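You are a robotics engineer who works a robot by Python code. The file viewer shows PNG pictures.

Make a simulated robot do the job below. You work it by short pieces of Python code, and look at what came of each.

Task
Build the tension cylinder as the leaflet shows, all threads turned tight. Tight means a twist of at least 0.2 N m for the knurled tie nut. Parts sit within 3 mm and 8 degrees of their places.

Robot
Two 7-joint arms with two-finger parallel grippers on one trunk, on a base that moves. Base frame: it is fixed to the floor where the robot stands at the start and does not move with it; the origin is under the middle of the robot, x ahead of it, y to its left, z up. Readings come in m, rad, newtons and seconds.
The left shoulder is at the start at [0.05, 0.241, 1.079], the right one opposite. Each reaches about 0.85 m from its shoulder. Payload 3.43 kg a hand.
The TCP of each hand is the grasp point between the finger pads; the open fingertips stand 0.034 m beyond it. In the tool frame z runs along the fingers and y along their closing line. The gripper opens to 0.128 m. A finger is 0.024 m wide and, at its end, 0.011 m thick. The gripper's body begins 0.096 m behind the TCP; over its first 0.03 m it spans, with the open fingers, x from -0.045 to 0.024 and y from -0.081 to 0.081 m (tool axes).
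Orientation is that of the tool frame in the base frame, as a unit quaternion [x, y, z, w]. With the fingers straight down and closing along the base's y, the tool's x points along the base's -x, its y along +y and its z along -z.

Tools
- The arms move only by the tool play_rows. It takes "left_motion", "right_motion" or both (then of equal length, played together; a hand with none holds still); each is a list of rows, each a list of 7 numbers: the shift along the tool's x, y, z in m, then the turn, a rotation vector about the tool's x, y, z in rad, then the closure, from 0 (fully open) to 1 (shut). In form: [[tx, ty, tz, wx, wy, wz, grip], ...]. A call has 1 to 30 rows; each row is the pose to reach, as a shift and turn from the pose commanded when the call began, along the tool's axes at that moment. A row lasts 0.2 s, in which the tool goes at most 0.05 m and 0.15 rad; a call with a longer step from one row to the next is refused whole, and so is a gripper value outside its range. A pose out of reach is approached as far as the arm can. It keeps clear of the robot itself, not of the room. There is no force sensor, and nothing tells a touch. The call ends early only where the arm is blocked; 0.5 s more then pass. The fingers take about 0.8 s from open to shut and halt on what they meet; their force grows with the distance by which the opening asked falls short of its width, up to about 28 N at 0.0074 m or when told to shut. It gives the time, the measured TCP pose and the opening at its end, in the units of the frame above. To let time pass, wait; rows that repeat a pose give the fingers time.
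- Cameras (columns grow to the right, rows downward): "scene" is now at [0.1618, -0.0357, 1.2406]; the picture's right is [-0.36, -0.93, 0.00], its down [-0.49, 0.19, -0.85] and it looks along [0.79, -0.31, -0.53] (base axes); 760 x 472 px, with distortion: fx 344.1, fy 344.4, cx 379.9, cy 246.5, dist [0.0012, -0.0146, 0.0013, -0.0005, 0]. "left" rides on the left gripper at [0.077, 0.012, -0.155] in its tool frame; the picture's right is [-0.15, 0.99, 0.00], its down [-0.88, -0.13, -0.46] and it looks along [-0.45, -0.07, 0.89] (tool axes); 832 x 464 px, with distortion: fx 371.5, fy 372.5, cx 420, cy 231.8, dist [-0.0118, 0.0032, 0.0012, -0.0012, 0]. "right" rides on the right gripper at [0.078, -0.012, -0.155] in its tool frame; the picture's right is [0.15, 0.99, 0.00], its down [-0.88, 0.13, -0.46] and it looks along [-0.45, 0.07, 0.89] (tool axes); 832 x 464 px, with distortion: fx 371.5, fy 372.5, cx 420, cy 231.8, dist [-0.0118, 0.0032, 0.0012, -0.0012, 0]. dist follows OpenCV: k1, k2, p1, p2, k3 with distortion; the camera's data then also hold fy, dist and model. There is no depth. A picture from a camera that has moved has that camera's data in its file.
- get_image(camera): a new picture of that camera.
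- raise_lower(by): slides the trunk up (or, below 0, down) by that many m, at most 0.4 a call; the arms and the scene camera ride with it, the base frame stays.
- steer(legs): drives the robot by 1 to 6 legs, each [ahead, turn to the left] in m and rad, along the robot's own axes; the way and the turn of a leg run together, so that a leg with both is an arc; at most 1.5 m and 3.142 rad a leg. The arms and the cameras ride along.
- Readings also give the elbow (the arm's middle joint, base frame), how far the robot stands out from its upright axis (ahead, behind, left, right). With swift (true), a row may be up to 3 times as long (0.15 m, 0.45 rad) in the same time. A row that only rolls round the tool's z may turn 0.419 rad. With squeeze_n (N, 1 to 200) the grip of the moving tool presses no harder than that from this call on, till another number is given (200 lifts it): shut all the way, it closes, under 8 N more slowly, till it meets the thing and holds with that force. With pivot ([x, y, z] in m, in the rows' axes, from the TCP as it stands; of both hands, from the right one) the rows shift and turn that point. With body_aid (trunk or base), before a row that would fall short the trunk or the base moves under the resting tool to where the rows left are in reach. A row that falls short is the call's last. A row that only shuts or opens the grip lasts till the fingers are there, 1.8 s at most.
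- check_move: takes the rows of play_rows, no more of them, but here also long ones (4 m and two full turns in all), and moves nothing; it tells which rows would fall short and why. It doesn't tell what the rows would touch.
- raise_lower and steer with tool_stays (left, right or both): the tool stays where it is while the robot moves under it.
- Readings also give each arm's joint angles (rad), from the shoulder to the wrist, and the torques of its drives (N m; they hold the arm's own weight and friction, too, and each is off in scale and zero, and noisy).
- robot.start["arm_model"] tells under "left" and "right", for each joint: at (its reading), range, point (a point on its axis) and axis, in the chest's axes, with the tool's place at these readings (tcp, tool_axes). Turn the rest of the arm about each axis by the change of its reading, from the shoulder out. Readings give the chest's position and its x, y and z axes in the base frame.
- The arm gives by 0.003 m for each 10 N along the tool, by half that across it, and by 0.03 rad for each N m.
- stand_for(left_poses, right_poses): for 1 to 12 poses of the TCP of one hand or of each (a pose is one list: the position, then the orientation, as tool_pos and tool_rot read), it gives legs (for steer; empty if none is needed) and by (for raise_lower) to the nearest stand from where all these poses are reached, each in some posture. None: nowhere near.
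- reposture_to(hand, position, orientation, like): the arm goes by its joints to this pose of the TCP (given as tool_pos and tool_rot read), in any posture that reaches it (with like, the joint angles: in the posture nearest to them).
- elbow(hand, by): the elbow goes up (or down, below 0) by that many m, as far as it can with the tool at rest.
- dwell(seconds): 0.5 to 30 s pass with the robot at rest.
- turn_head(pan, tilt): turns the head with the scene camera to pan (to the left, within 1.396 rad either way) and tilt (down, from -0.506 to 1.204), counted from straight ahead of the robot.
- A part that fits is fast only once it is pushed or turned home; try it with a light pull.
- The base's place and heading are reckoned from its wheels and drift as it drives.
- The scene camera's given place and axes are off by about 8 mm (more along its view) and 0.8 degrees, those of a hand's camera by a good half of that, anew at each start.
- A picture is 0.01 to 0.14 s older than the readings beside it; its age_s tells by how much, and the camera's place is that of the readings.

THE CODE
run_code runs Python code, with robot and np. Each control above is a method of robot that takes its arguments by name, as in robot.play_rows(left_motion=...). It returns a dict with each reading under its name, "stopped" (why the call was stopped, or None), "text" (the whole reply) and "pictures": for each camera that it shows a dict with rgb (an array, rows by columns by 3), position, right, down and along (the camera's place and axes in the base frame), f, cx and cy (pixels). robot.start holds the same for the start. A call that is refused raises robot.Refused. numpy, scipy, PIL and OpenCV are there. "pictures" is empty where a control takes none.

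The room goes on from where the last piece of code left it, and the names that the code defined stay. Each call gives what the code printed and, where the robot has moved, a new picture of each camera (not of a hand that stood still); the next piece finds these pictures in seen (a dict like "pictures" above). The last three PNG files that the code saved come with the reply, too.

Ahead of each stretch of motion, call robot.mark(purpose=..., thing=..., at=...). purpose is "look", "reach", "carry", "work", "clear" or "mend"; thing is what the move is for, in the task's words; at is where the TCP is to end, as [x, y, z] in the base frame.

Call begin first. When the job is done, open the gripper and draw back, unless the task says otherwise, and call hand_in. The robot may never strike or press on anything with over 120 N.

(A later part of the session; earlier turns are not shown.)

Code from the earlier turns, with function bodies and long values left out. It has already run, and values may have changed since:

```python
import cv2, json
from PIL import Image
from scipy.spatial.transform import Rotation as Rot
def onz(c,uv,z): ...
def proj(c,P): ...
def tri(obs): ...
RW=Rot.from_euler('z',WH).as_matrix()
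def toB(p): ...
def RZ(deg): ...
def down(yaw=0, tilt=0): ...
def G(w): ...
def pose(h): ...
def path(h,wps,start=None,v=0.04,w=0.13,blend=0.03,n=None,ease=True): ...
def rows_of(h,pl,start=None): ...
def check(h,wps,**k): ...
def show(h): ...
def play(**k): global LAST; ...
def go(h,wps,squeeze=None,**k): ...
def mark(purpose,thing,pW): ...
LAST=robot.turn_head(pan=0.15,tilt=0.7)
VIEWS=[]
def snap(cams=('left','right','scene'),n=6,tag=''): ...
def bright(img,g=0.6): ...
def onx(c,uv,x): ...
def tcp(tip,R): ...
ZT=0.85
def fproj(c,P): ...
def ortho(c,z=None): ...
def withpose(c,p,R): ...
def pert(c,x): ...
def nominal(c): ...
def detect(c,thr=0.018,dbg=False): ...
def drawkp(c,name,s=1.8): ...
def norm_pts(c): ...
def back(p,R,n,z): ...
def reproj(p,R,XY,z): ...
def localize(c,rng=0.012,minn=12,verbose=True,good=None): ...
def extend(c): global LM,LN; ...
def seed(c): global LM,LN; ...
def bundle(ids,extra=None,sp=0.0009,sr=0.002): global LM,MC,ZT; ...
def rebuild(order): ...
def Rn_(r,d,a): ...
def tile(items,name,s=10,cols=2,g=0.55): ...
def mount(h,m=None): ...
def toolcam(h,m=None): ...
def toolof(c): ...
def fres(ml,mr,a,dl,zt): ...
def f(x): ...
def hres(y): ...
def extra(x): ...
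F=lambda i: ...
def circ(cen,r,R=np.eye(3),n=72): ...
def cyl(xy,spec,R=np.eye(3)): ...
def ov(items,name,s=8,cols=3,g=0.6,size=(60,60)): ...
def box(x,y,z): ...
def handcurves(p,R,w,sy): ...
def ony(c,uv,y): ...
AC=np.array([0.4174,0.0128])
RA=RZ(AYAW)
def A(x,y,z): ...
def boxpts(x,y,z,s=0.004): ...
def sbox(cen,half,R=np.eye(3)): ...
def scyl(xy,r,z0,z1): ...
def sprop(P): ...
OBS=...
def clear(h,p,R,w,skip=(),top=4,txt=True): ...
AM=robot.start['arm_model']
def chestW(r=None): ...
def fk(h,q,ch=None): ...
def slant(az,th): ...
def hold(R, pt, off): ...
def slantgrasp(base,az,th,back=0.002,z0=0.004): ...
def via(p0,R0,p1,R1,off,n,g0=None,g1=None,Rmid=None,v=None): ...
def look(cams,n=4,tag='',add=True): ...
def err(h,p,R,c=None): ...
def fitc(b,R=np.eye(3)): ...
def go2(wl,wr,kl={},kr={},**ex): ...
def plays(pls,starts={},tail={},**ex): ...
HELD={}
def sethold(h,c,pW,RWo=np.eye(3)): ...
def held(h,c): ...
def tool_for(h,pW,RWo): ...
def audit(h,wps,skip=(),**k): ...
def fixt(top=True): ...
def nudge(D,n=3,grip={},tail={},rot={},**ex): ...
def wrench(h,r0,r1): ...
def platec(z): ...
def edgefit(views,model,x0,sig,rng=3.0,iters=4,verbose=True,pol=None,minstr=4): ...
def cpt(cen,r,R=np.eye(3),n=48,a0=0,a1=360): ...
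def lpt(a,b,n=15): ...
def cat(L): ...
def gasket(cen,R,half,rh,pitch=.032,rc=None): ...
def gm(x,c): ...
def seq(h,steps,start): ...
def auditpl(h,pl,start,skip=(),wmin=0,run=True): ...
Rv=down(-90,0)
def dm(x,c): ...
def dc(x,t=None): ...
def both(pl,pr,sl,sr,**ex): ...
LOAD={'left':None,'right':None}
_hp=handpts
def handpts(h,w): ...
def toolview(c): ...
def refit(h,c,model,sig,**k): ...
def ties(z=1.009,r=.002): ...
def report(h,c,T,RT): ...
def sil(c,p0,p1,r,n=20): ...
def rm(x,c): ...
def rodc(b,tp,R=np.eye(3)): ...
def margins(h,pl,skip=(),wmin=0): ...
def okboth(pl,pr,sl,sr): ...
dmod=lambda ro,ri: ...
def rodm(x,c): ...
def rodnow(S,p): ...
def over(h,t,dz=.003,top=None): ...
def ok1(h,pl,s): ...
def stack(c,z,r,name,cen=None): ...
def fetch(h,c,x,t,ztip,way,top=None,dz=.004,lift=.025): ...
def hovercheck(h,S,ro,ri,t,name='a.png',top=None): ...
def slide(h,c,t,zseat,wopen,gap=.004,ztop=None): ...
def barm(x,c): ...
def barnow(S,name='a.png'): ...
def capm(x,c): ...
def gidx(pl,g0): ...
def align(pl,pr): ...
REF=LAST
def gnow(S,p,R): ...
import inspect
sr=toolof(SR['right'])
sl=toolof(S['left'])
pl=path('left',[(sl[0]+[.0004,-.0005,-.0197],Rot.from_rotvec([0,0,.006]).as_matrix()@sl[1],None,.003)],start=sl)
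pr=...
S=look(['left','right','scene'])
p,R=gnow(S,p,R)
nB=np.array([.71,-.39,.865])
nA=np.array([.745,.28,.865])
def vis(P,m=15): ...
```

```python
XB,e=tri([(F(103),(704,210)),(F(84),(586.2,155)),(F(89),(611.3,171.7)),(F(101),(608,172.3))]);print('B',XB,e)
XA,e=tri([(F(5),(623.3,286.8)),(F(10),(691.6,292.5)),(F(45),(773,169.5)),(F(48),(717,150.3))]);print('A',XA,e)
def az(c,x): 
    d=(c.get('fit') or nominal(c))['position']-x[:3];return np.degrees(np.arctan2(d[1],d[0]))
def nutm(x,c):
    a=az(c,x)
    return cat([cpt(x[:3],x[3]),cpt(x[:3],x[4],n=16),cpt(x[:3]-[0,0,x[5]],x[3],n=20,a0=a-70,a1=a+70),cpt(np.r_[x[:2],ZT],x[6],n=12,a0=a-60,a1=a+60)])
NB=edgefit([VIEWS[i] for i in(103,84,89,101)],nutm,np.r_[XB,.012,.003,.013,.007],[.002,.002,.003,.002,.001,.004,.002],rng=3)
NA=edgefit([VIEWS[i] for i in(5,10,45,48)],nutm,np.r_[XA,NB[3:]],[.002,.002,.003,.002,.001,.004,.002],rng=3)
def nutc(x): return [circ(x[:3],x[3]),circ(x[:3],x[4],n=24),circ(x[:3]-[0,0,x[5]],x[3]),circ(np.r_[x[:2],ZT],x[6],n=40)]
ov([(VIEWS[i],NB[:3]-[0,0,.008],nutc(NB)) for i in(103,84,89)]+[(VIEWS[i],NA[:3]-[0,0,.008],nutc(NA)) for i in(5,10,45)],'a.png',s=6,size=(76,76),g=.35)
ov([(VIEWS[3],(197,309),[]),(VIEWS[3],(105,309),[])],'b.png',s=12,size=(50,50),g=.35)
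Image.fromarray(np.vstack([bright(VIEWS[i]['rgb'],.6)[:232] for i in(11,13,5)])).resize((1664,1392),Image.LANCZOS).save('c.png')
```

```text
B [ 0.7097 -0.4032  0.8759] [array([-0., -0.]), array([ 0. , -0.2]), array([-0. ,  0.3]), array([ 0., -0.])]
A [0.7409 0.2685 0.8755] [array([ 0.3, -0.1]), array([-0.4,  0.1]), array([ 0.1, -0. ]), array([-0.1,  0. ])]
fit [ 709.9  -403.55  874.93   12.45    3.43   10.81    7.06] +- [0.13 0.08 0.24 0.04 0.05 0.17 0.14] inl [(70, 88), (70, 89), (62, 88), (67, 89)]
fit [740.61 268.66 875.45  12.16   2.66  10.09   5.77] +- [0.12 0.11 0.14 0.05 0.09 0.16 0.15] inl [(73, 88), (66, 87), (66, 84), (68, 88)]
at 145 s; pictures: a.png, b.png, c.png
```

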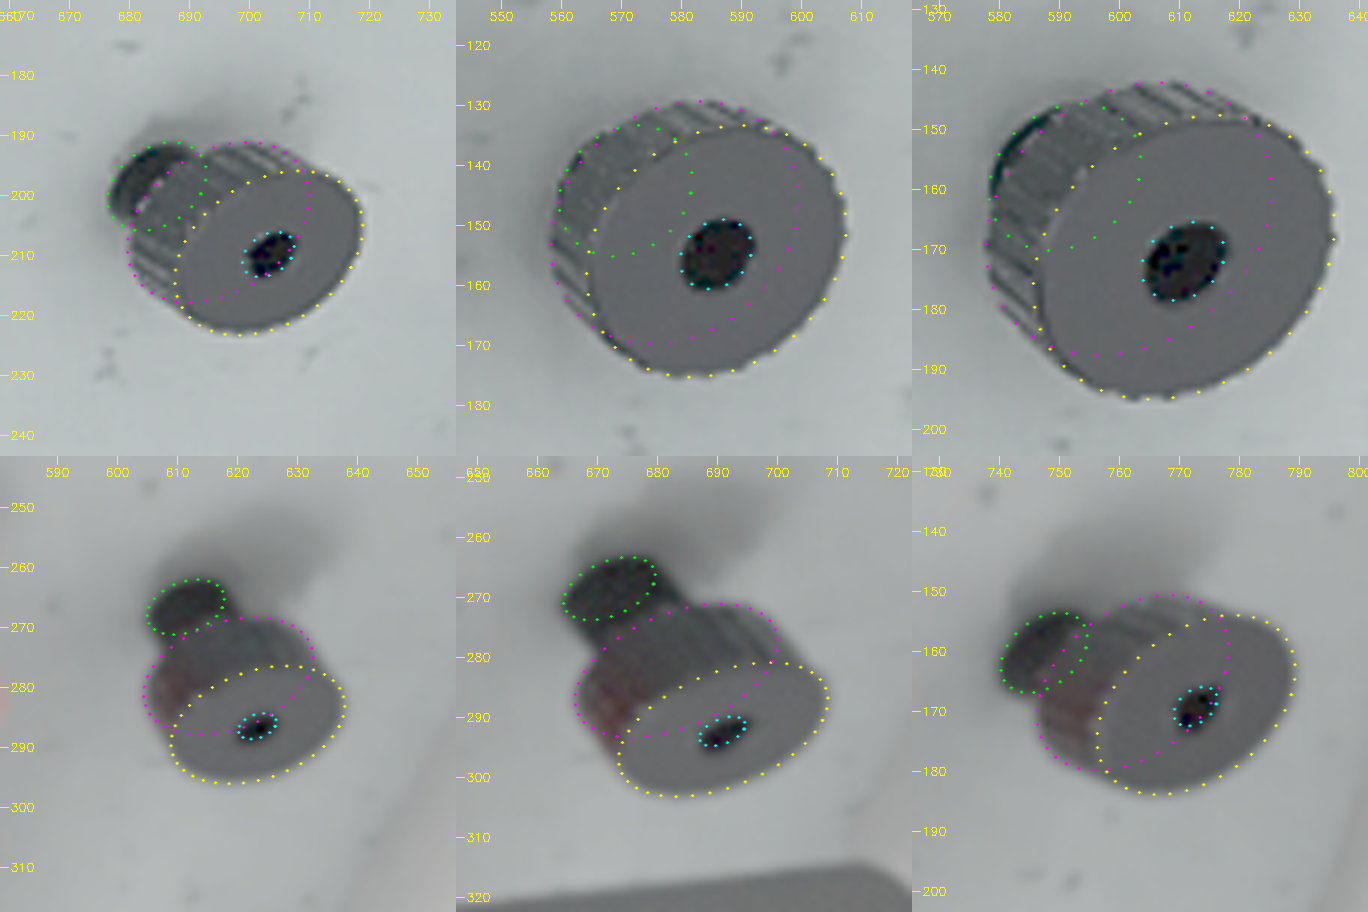

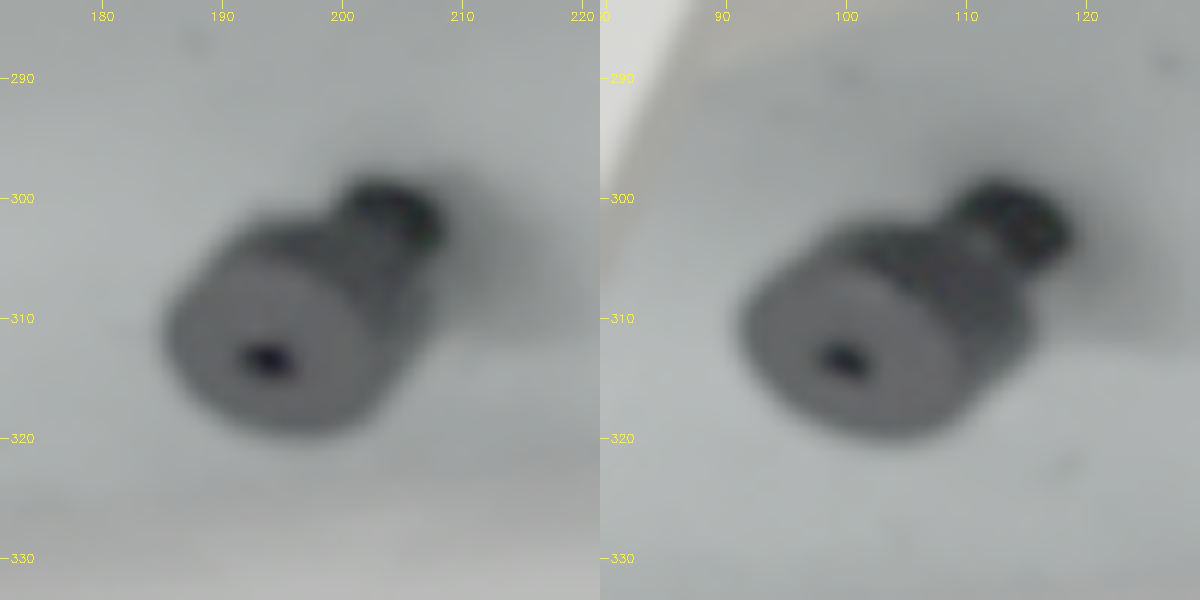

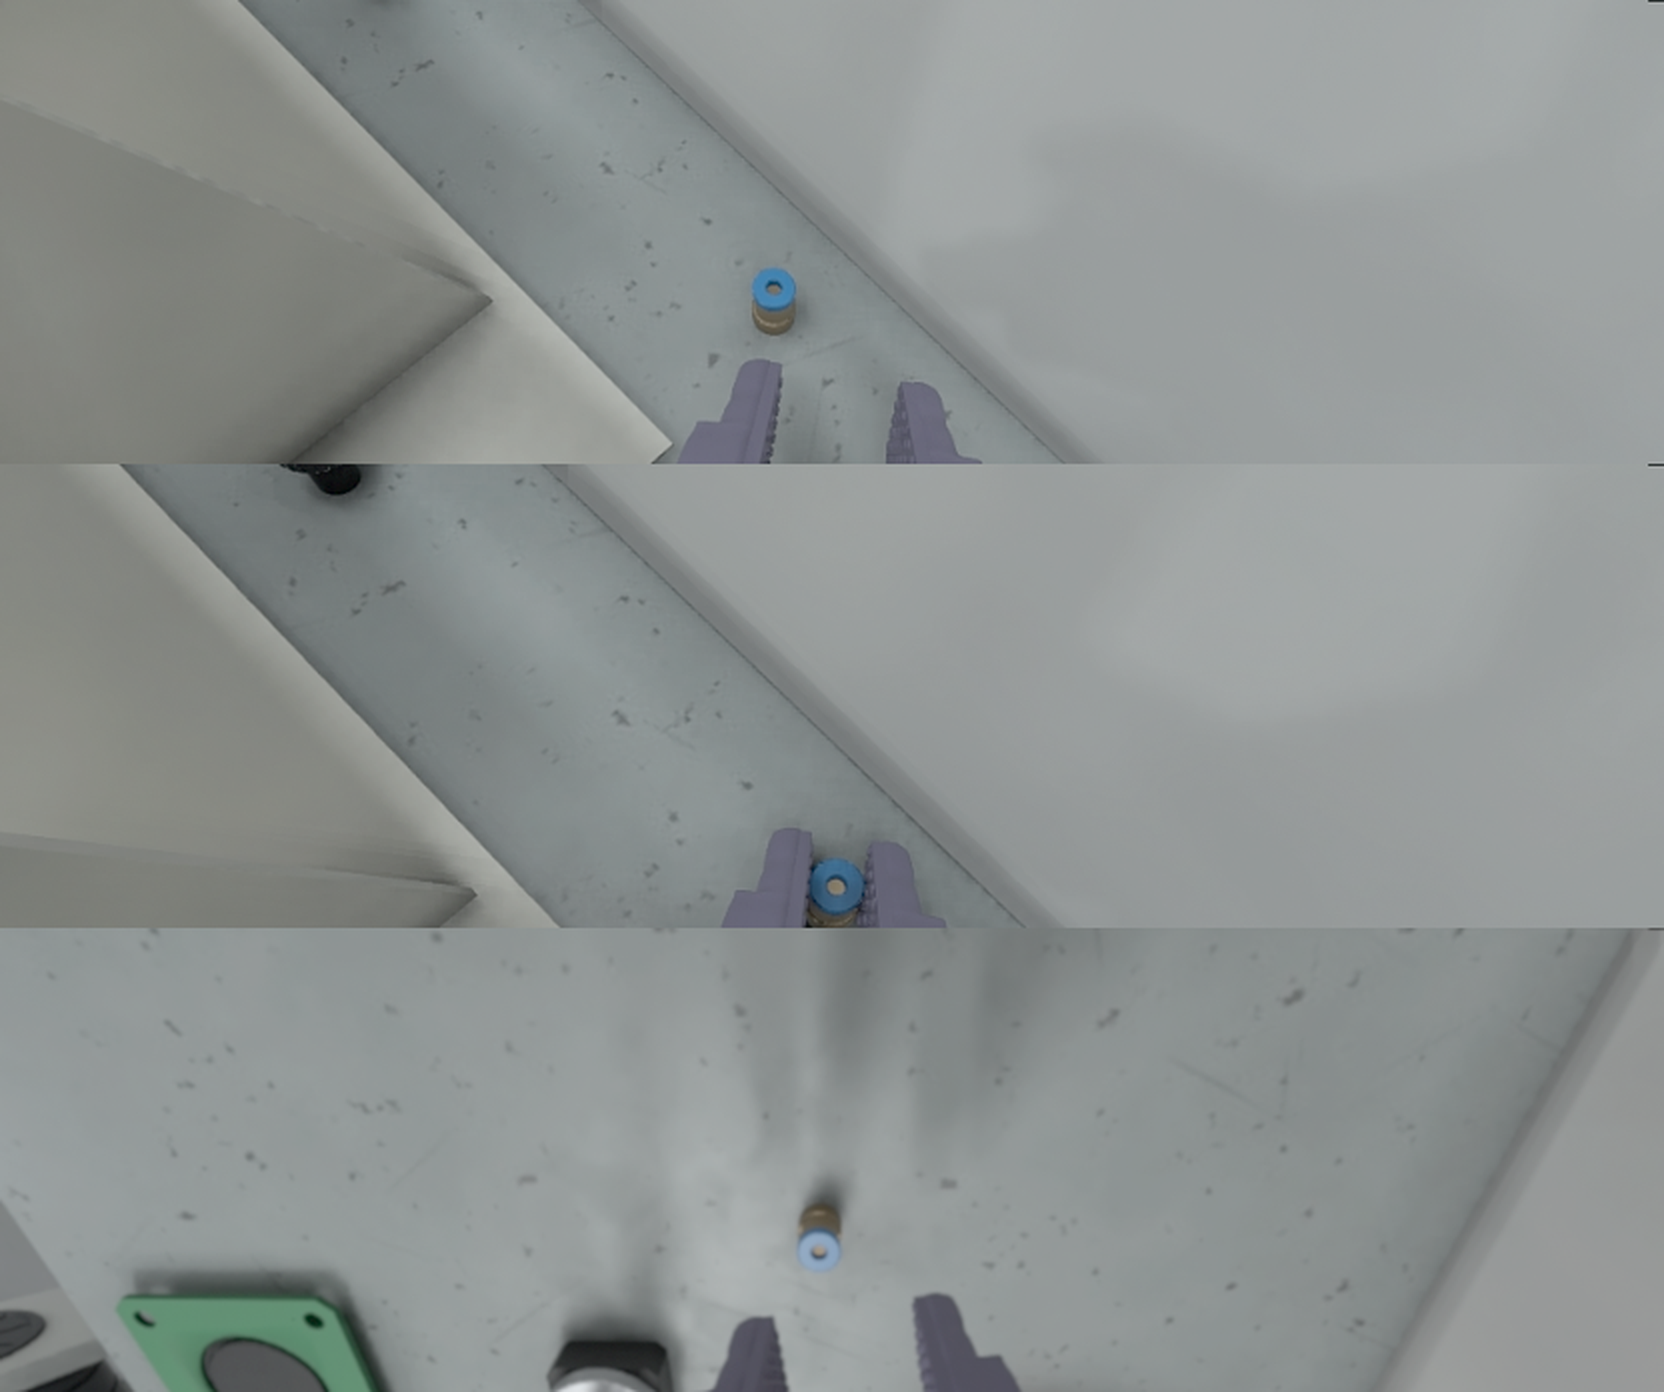

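```python
XC=onz(F(3),(193.8,313.5),.8753);XD=onz(F(3),(99.8,313.5),.8753);print(XC,XD,onz(F(3),(203.5,302.3),ZT),onz(F(3),(113.5,302.3),ZT),onz(F(13),(168,5),ZT))
ims=[]
for i in(72,102,43,39,49,69):
    ims.append(cv2.resize(bright(VIEWS[i]['rgb'],.6)[:,:330],None,fx=1.6,fy=1.6,interpolation=cv2.INTER_CUBIC))
Image.fromarray(np.vstack([np.hstack(ims[:3]),np.hstack(ims[3:])])).save('a.png')
```

```text
[0.7551 0.0302 0.8753] [ 0.7383 -0.0926  0.8753] [0.7562 0.0291 0.8501] [ 0.7393 -0.094   0.8501] [ 0.7387 -0.0909  0.8501]
at 145 s; pictures: a.png
```

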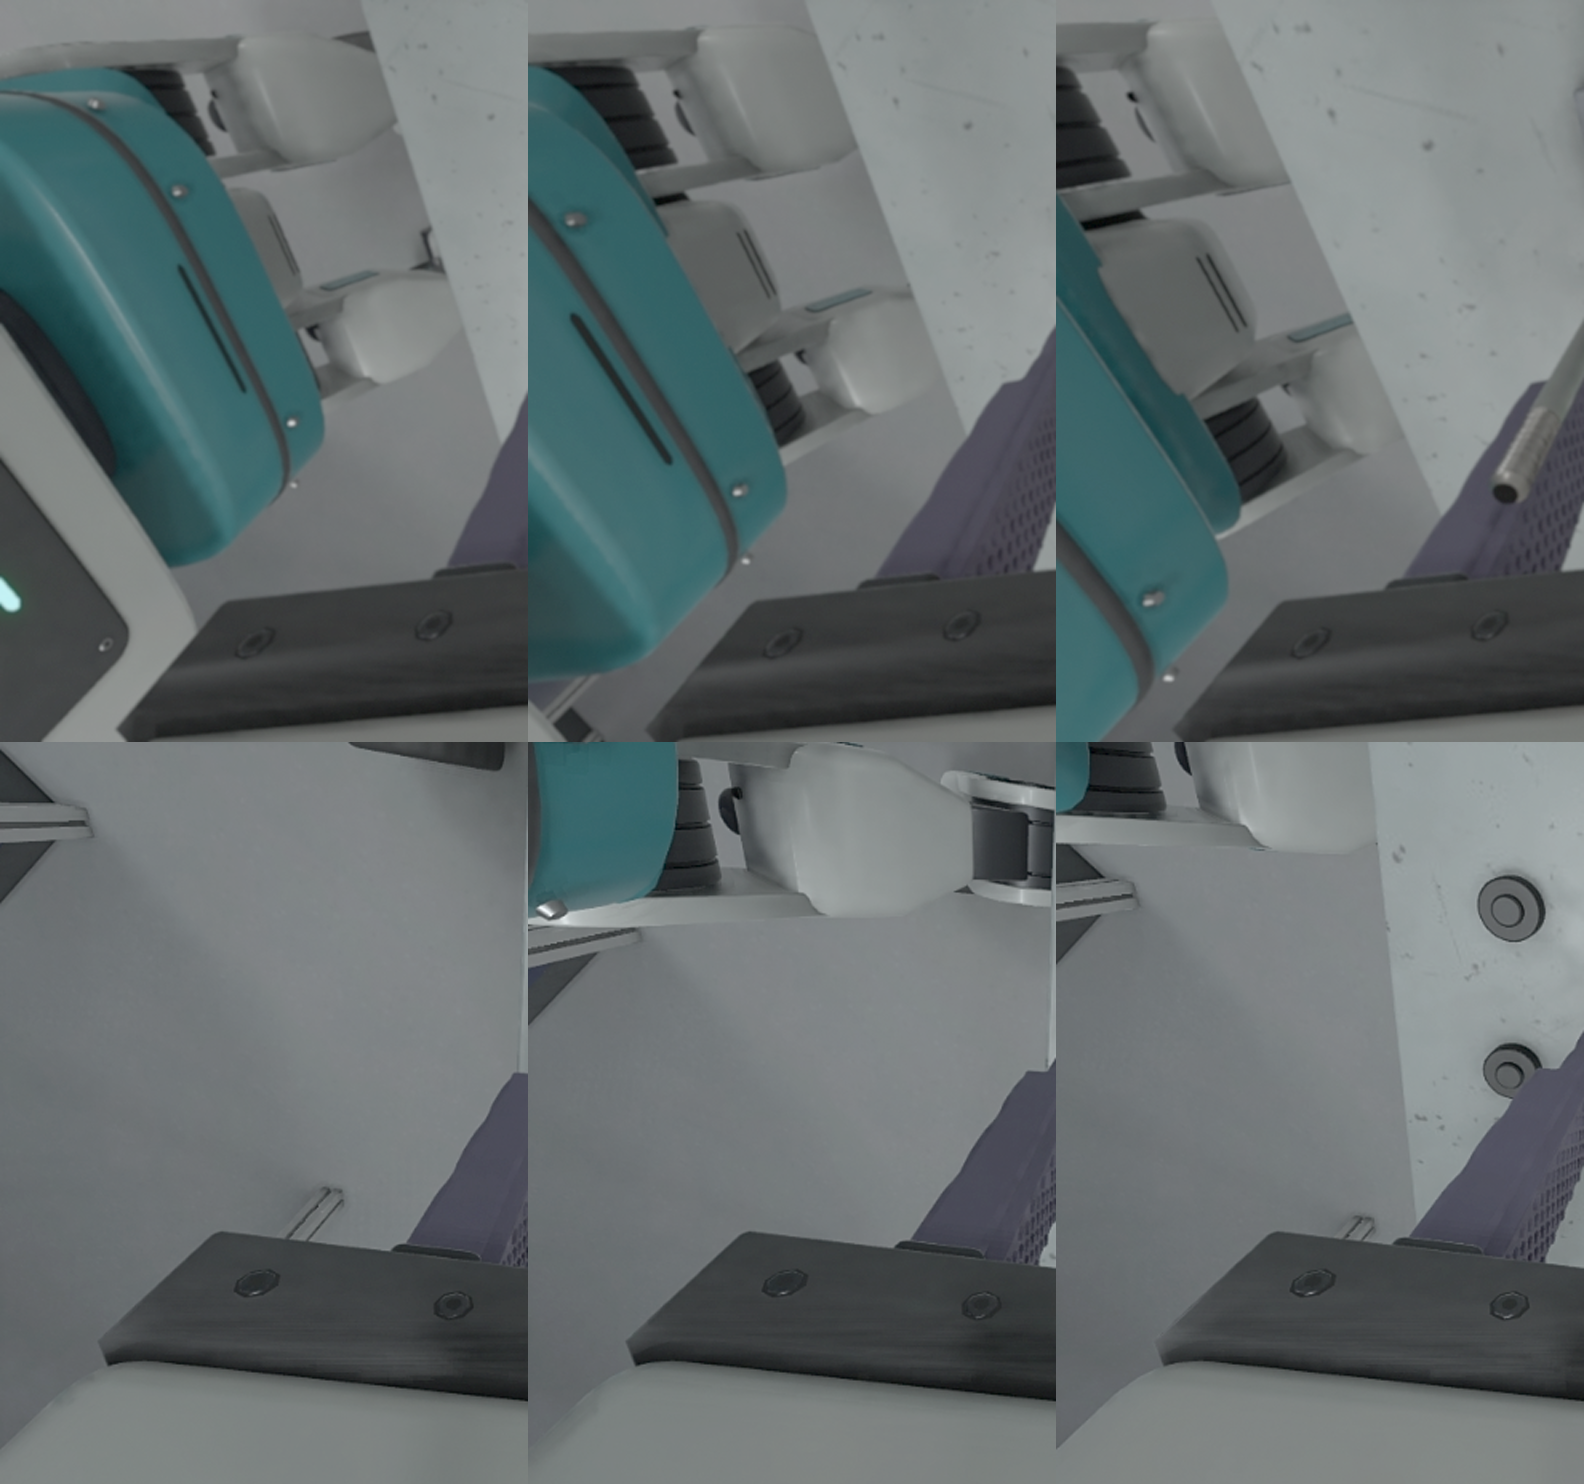

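```python
q=lambda x,y:(x/1.6,y/1.6)
print('screw r',tri([(F(72),q(291.5,423)),(F(102),q(740-528,491)),(F(43),q(1153-1056,599))]))
print('screw l',tri([(F(72),q(179,190)),(F(102),q(574-528,219))]))
print('slit',tri([(F(72),q(294,274)),(F(102),q(770-528,297)),(F(43),q(1238-1056,330))]))
print('slit2',tri([(F(72),q(243,391)),(F(102),q(670-528,463))]))
print('knee dot',tri([(F(72),q(314,331)),(F(102),q(804-528,356)),(F(43),q(1290-1056,388)),(F(49),q(736-528,793-742))]))
print('teal corner',tri([(F(72),q(322,435)),(F(102),q(786-528,495)),(F(43),q(1227-1056,590))]))
def Q(p,R): return list(map(float,toB(p)))+list(map(float,Rot.from_matrix(RW@R).as_quat()))
for nm,X in(('A',NA),('C',XC),('D',XD)):
    R=down(0,-5);print(nm,R[:,2],robot.stand_for(left_poses=[Q(tcp([X[0],X[1],.866],R),R),Q(A(0,0,1.05),Rv)])['text'])
for nm,X in(('B',NB),('C',XC),('D',XD)):
    R=down(0,-5);print(nm,robot.stand_for(right_poses=[Q(tcp([X[0],X[1],.866],R),R),Q(A(0,0,1.05),Rv)])['text'])
```

```text
screw r (array([ 0.136 , -0.08  ,  0.8845]), [array([ 0.6, -0.4]), array([-1.3,  0.9]), array([ 0.8, -0.6])])
screw l (array([0.1358, 0.0762, 0.8828]), [array([0.1, 0.1]), array([-0.1, -0.1])])
slit (array([ 0.0119, -0.0314,  0.6414]), [array([ 0.2, -0.2]), array([-0.6,  0.4]), array([ 0.4, -0.1])])
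slit2 (array([ 0.1312, -0.0443,  0.904 ]), [array([0.4, 0.3]), array([-0.5, -0.4])])
knee dot (array([-0.0353, -0.1143,  0.5769]), [array([ 1.9, -1. ]), array([-1.1, -0.3]), array([-2.8,  0.6]), array([1.7, 2.4])])
teal corner (array([ 0.1243, -0.1119,  0.8475]), [array([ 0.8, -0.5]), array([-1.1,  1.5]), array([ 0.1, -1.1])])
A [ 0.0872  0.     -0.9962] legs: [[0.075, 0.0], [0.0, -0.262]]
by: 0.0
C [ 0.0872  0.     -0.9962] legs: [[0.0, -1.047]]
by: 0.0
D [ 0.0872  0.     -0.9962] legs: [[0.0, -1.571], [0.075, 0.0], [0.0, 0.524]]
by: 0.0
B legs: [[0.075, 0.0], [0.0, 0.262]]
by: 0.0
C legs: [[0.0, 1.047]]
by: 0.0
D legs: [[0.0, 1.047]]
by: 0.0
at 145 s; pictures: scene
```

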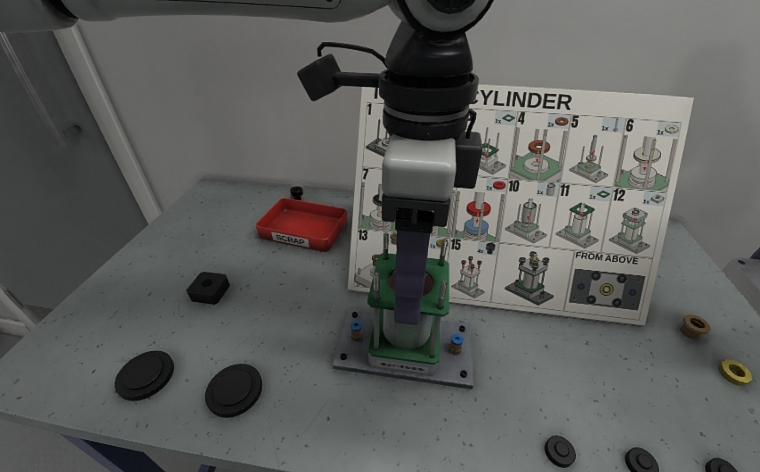

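```python
def cmod(p,R): return cat([gasket(p,R,.041,.00355),cpt(p+R[:,2]*.0116,.0156,R),cpt(p+R[:,2]*.0116,.0116,R)])
hp,hR=refit('right',S['right'],cmod,[.001,.001,.001,.01,.01,.01],rng=3);print(hp*1e3,HELD['right'][0]*1e3);HELD['right']=(hp,hR)
p,R=held('right',S['right']);ov([(S['right'],p,[np.repeat(cmod(p,R)[0],2,0)])],'a.png',s=5,size=(200,190))
pg,Rg=held('left',S['left'])
xg=edgefit([S['left']],lambda x,c:cat([cpt(np.r_[x[:2],.97265],x[2])]),[.418,.0129,.0245],[.001,.001,.001])
AC2=AC[:2]+np.array([.0001,.0003]);RA2=Rot.from_rotvec([0,0,-.002]).as_matrix()@RA
NA[2]=.8753;NB[2]=.8753
OBS['nutA']=scyl(NA[:2],.0125,.85,.8753);OBS['nutB']=scyl(NB[:2],.0125,.85,.8753);OBS['nutC']=scyl(XC[:2],.0125,.85,.8753);OBS['nutD']=scyl(XD[:2],.0125,.85,.8753)
OBS['gasket2']=sbox(A(0,0,.9705),[.041,.041,.002],RA)
LOAD['left']=None
sl=toolof(S['left']);sr=toolof(S['right'])
RnA=down(0,-25);gA=hold(RnA,np.r_[NA[:2],.870],(0,0,.024));hA=gA-RnA[:,2]*.045
p1=sl[0]+[-.0008,.0001,0]
pl=seq('left',[('m',[(p1,None,None,.0005)],dict(ease=False)),('g',G(.098)),
  ('m',[(p1+[0,.03,.015],None,None,.02),(np.array([.425,.12,1.04]),None,G(.09),.04),(np.array([.52,.255,1.03]),down(-40,-8),G(.06),.035),(hA+[-.03,0,.02],down(-6,-22),G(.046),.035),(hA,RnA,G(.044),.015)],dict(blend=.03))],sl)
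pC,RC_=tool_for('right',np.r_[AC2,1.031],RA2)
w=[(np.array([.425,-.25,1.07]),RC_,None,.025),(pC+[-.003,-.07,.05],None,None,.03),(pC+[0,0,.048],None,None,.02),(pC+[0,0,.03],None,None,.01),(pC,None,None,.008)]
pr=path('right',w,start=sr,blend=.012);pr=[(sr[0],sr[1],1.)]*3+pr
margins('left',pl[3:]);margins('right',pr,skip=('prod',))
print(len(pl),len(pr));n=max(len(pl),len(pr))
for i in range(0,n,2): print(i,pl[min(i,len(pl)-1)][0],pr[min(i,len(pr)-1)][0])
okboth(pl,pr,sl,sr)
```

```text
fit [ 0.06 -0.12 -0.43 -4.87  4.33 -1.  ] +- [0.04 0.08 0.17 2.71 3.04 1.31] inl [(159, 228)]
[ 5.1378  0.0515 19.8698] [ 5.2597 -0.0039 19.4397]
fit [418.23  12.81  24.84] +- [0.08 0.09 0.06] inl [(31, 42)]
left 20 rows: tip/gasket2 8@0 tip/tie1 12@2 tip/tie2 14@1 finger/tie2 16@1 finger/tie1 16@1 tip/tray 27@18
right 27 rows: load/tie1 8@26 load/tie0 8@26 load/tie3 8@26 load/tie2 8@26 tip/tie3 24@26 tip/tie0 57@20
23 27
0 [0.4177 0.0127 0.999 ] [ 0.4689 -0.3988  0.9989]
2 [0.4173 0.0128 0.999 ] [ 0.4689 -0.3988  0.9989]
4 [0.4174 0.0349 1.0099] [ 0.461  -0.372   1.0117]
6 [0.423  0.0987 1.0327] [ 0.4483 -0.3289  1.0323]
8 [0.4445 0.1477 1.0379] [ 0.4356 -0.2858  1.0529]
10 [0.4718 0.1865 1.0351] [ 0.4244 -0.24    1.0716]
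12 [0.4991 0.2252 1.0322] [ 0.4211 -0.1816  1.0812]
14 [0.5351 0.2554 1.0225] [ 0.4178 -0.1231  1.0908]
16 [0.5959 0.2614 0.9936] [ 0.4147 -0.0652  1.1001]
18 [0.6575 0.2666 0.964 ] [ 0.416  -0.0243  1.0998]
20 [0.6964 0.2687 0.9426] [0.4174 0.0074 1.095 ]
22 [0.7115 0.2687 0.9325] [0.4174 0.0079 1.0766]
24 [0.7115 0.2687 0.9325] [0.4174 0.0079 1.0607]
26 [0.7115 0.2687 0.9325] [0.4174 0.0079 1.0509]
every row is in reach
at 145 s; pictures: scene, a.png
```

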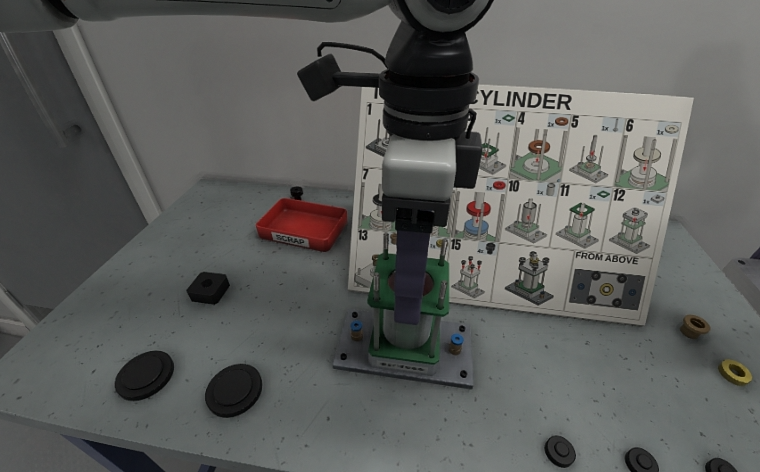

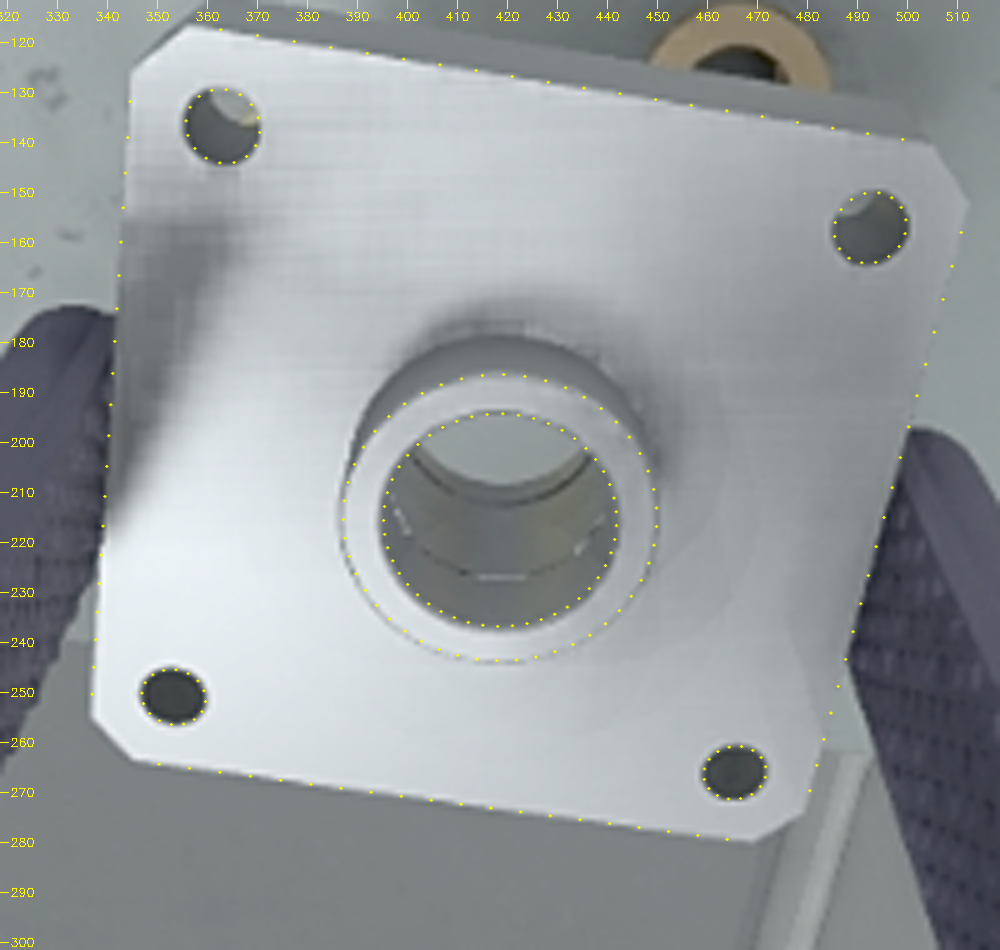

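```python
mark('carry','cap',pC)
both(pl,pr,sl,sr)
S=look(['left','right','scene'])
def capnow(S,name='a.png',zt=.990):
    p,R=held('right',S['right'])
    x=edgefit([S['right']],lambda x,c:cmod(x[:3],Rot.from_rotvec(x[3:]).as_matrix()),np.r_[p,Rot.from_matrix(R).as_rotvec()],[.0007,.0007,.0007,.005,.005,.005],rng=2)
    p,R=x[:3],Rot.from_rotvec(x[3:]).as_matrix();b=p-R[:,2]*.0185
    print('plate bottom minus place mm',np.round((b-np.r_[AC2,zt-.0185])*1e3,2),'mrad',np.round(Rot.from_matrix(R@RA2.T).as_rotvec()*1e3,1))
    ov([(S['right'],p,[np.repeat(cmod(p,R)[0],2,0)]+ties())],name,s=5,size=(200,190))
    ov([(S['scene'],p-[0,0,.015],[np.repeat(cmod(p,R)[0],2,0),np.repeat(gasket(b,R,.041,.00355)[0],2,0),circ(b-R[:,2]*.0085,.024,R),np.repeat(gasket(np.r_[AC2,.9722],RA2,.041,.00355,rc=.0248)[0],2,0)]+ties())],'b.png',s=7,size=(150,150));return p,R
p,R=capnow(S)
```

```text
left W [0.71   0.271  0.9284] ypr [  0.01 -24.72   0.17] w 0.045 q [1.861, 0.457, -2.035, 0.906, 1.805, -1.082, 0.421] tau [16.54, 0.82, 4.85, -3.08, -0.23, 0.48, -0.06] stopped None chest 1.0891
right W [0.4192 0.0057 1.0516] ypr [-90.23   0.34   0.33] w 0.0815 q [2.176, 0.162, -1.723, 1.433, -0.979, 1.607, -0.328] tau [12.62, 3.6, 7.45, -2.68, -0.18, -0.01, 0.04] stopped None chest 1.0891
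{'left': 105, 'right': 106, 'scene': 107}
view 105 left n 110 / 131 rms px 0.26 dpos mm [-0.9 -0.1  0.3] drot mrad [-1.3 -2.1 -0.3]
  tool by camera [0.7093 0.2697 0.9297] minus reading [-0.7 -1.2  1.3] [-1.  -2.3 -1.9]
view 106 right n 115 / 127 rms px 0.24 dpos mm [ 1.1 -1.5  0.8] drot mrad [ 0.1 -0.8 -0.6]
  tool by camera [0.4201 0.0057 1.0514] minus reading [ 0.8 -0.  -0.2] [-1.9 -0.6  0.1]
view 107 scene n 411 / 419 rms px 0.14 dpos mm [ 0.3 -0.2  0. ] drot mrad [-0.  -0.2  0.3]
fit [ 420.29   10.95 1031.82    4.9    -2.     -9.48] +- [0.04 0.07 0.16 2.41 2.64 1.22] inl [(166, 223)]
plate bottom minus place mm [ 2.83 -2.06 41.82] mrad [ 4.9 -2.  -4. ]
at 151 s; pictures: scene, right, left, a.png, b.png
```

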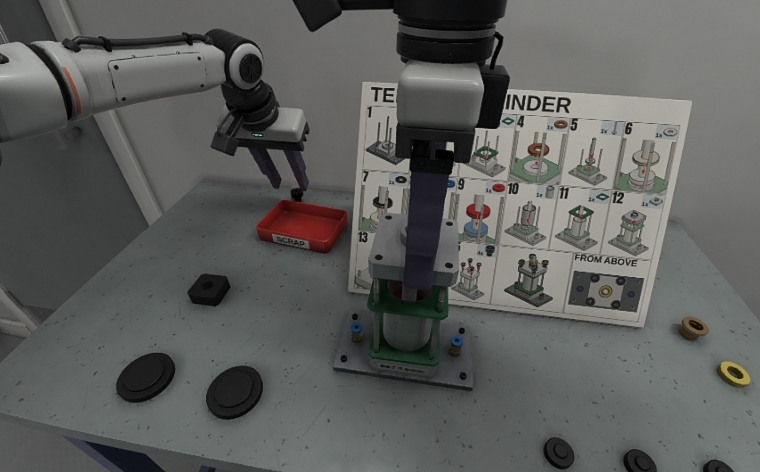

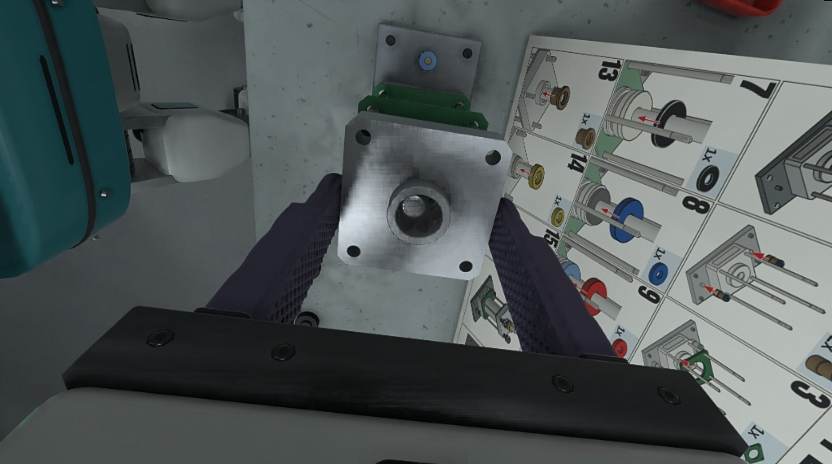

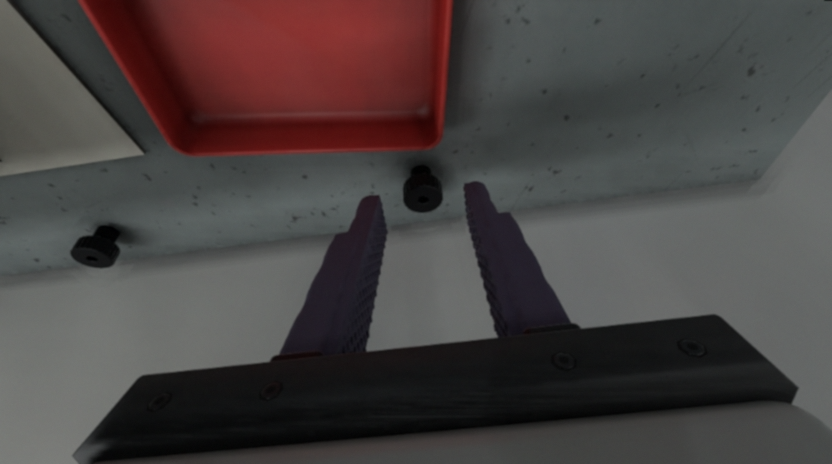

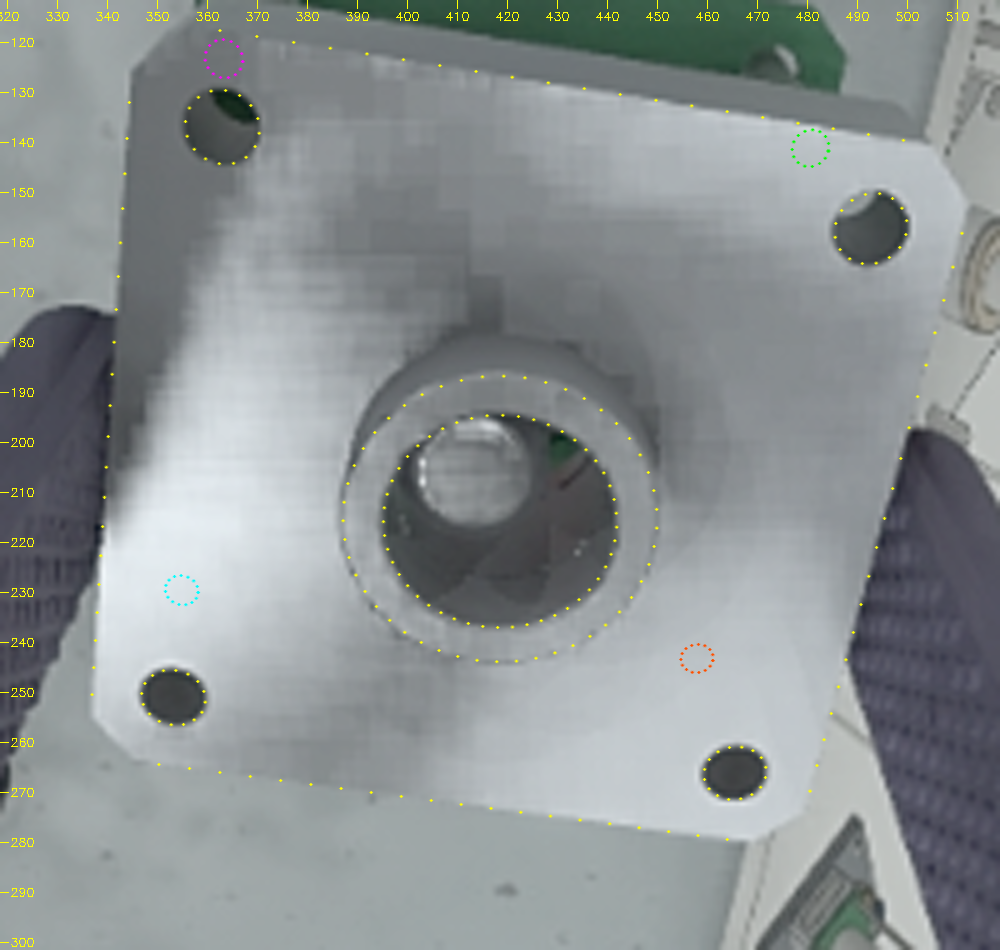

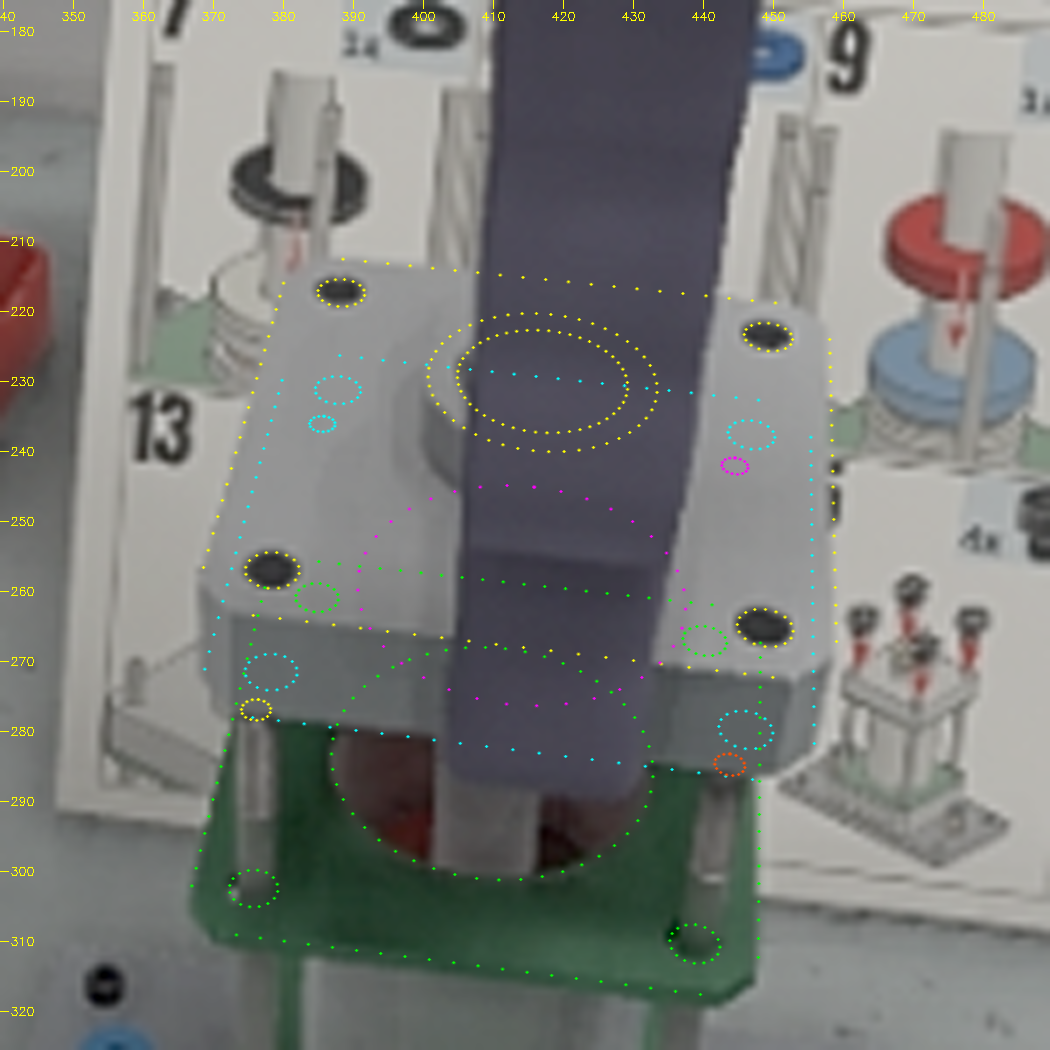

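```python
NP=[.0122,.003,.0105,.0062]
xa=edgefit([VIEWS[i] for i in(105,)],nutm,np.r_[NA[:3],NP],[.002,.002,.0001,.0005,.0005,.001,.001],rng=3)
NA=edgefit([VIEWS[i] for i in(105,5,10,45,48)],nutm,np.r_[NA[:3],NP],[.002,.002,.001,.0005,.0005,.001,.001],rng=3)
NC=edgefit([VIEWS[i] for i in(105,3)],nutm,np.r_[XC,NP],[.002,.002,.001,.0005,.0005,.001,.001],rng=3)
wall=[np.array([[x,y,ZT] for y in np.linspace(-.1,.5,60)]) for x in(.785,.793,.80)]
ov([(VIEWS[105],NA[:3]-[0,0,.008],nutc(NA)+wall),(VIEWS[105],NC[:3]-[0,0,.008],nutc(NC)+wall),(VIEWS[105],(740,180),wall)],'a.png',s=6,size=(90,110),g=.35)
Image.fromarray(bright(VIEWS[103]['rgb'],.6)[150:464,560:]).resize((272*4,314*4),Image.LANCZOS).save('b.png')
Image.fromarray(bright(VIEWS[8]['rgb'],.7)).resize((1520,944),Image.LANCZOS).save('c.png')
```

```text
fit [740.55 268.47 875.29  12.17   2.84  10.43   6.19] +- [0.15 0.08 0.1  0.08 0.14 0.28 0.19] inl [(66, 90)]
fit [740.74 268.48 875.23  12.18   2.72  10.13   6.  ] +- [0.09 0.07 0.1  0.04 0.08 0.14 0.11] inl [(61, 88), (74, 88), (63, 89), (63, 86), (70, 88)]
fit [754.66  31.12 875.64  12.07   2.41  10.31   5.23] +- [0.27 0.35 0.27 0.09 0.16 0.2  0.38] inl [(61, 84), (56, 88)]
at 151 s; pictures: a.png, b.png, c.png
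```

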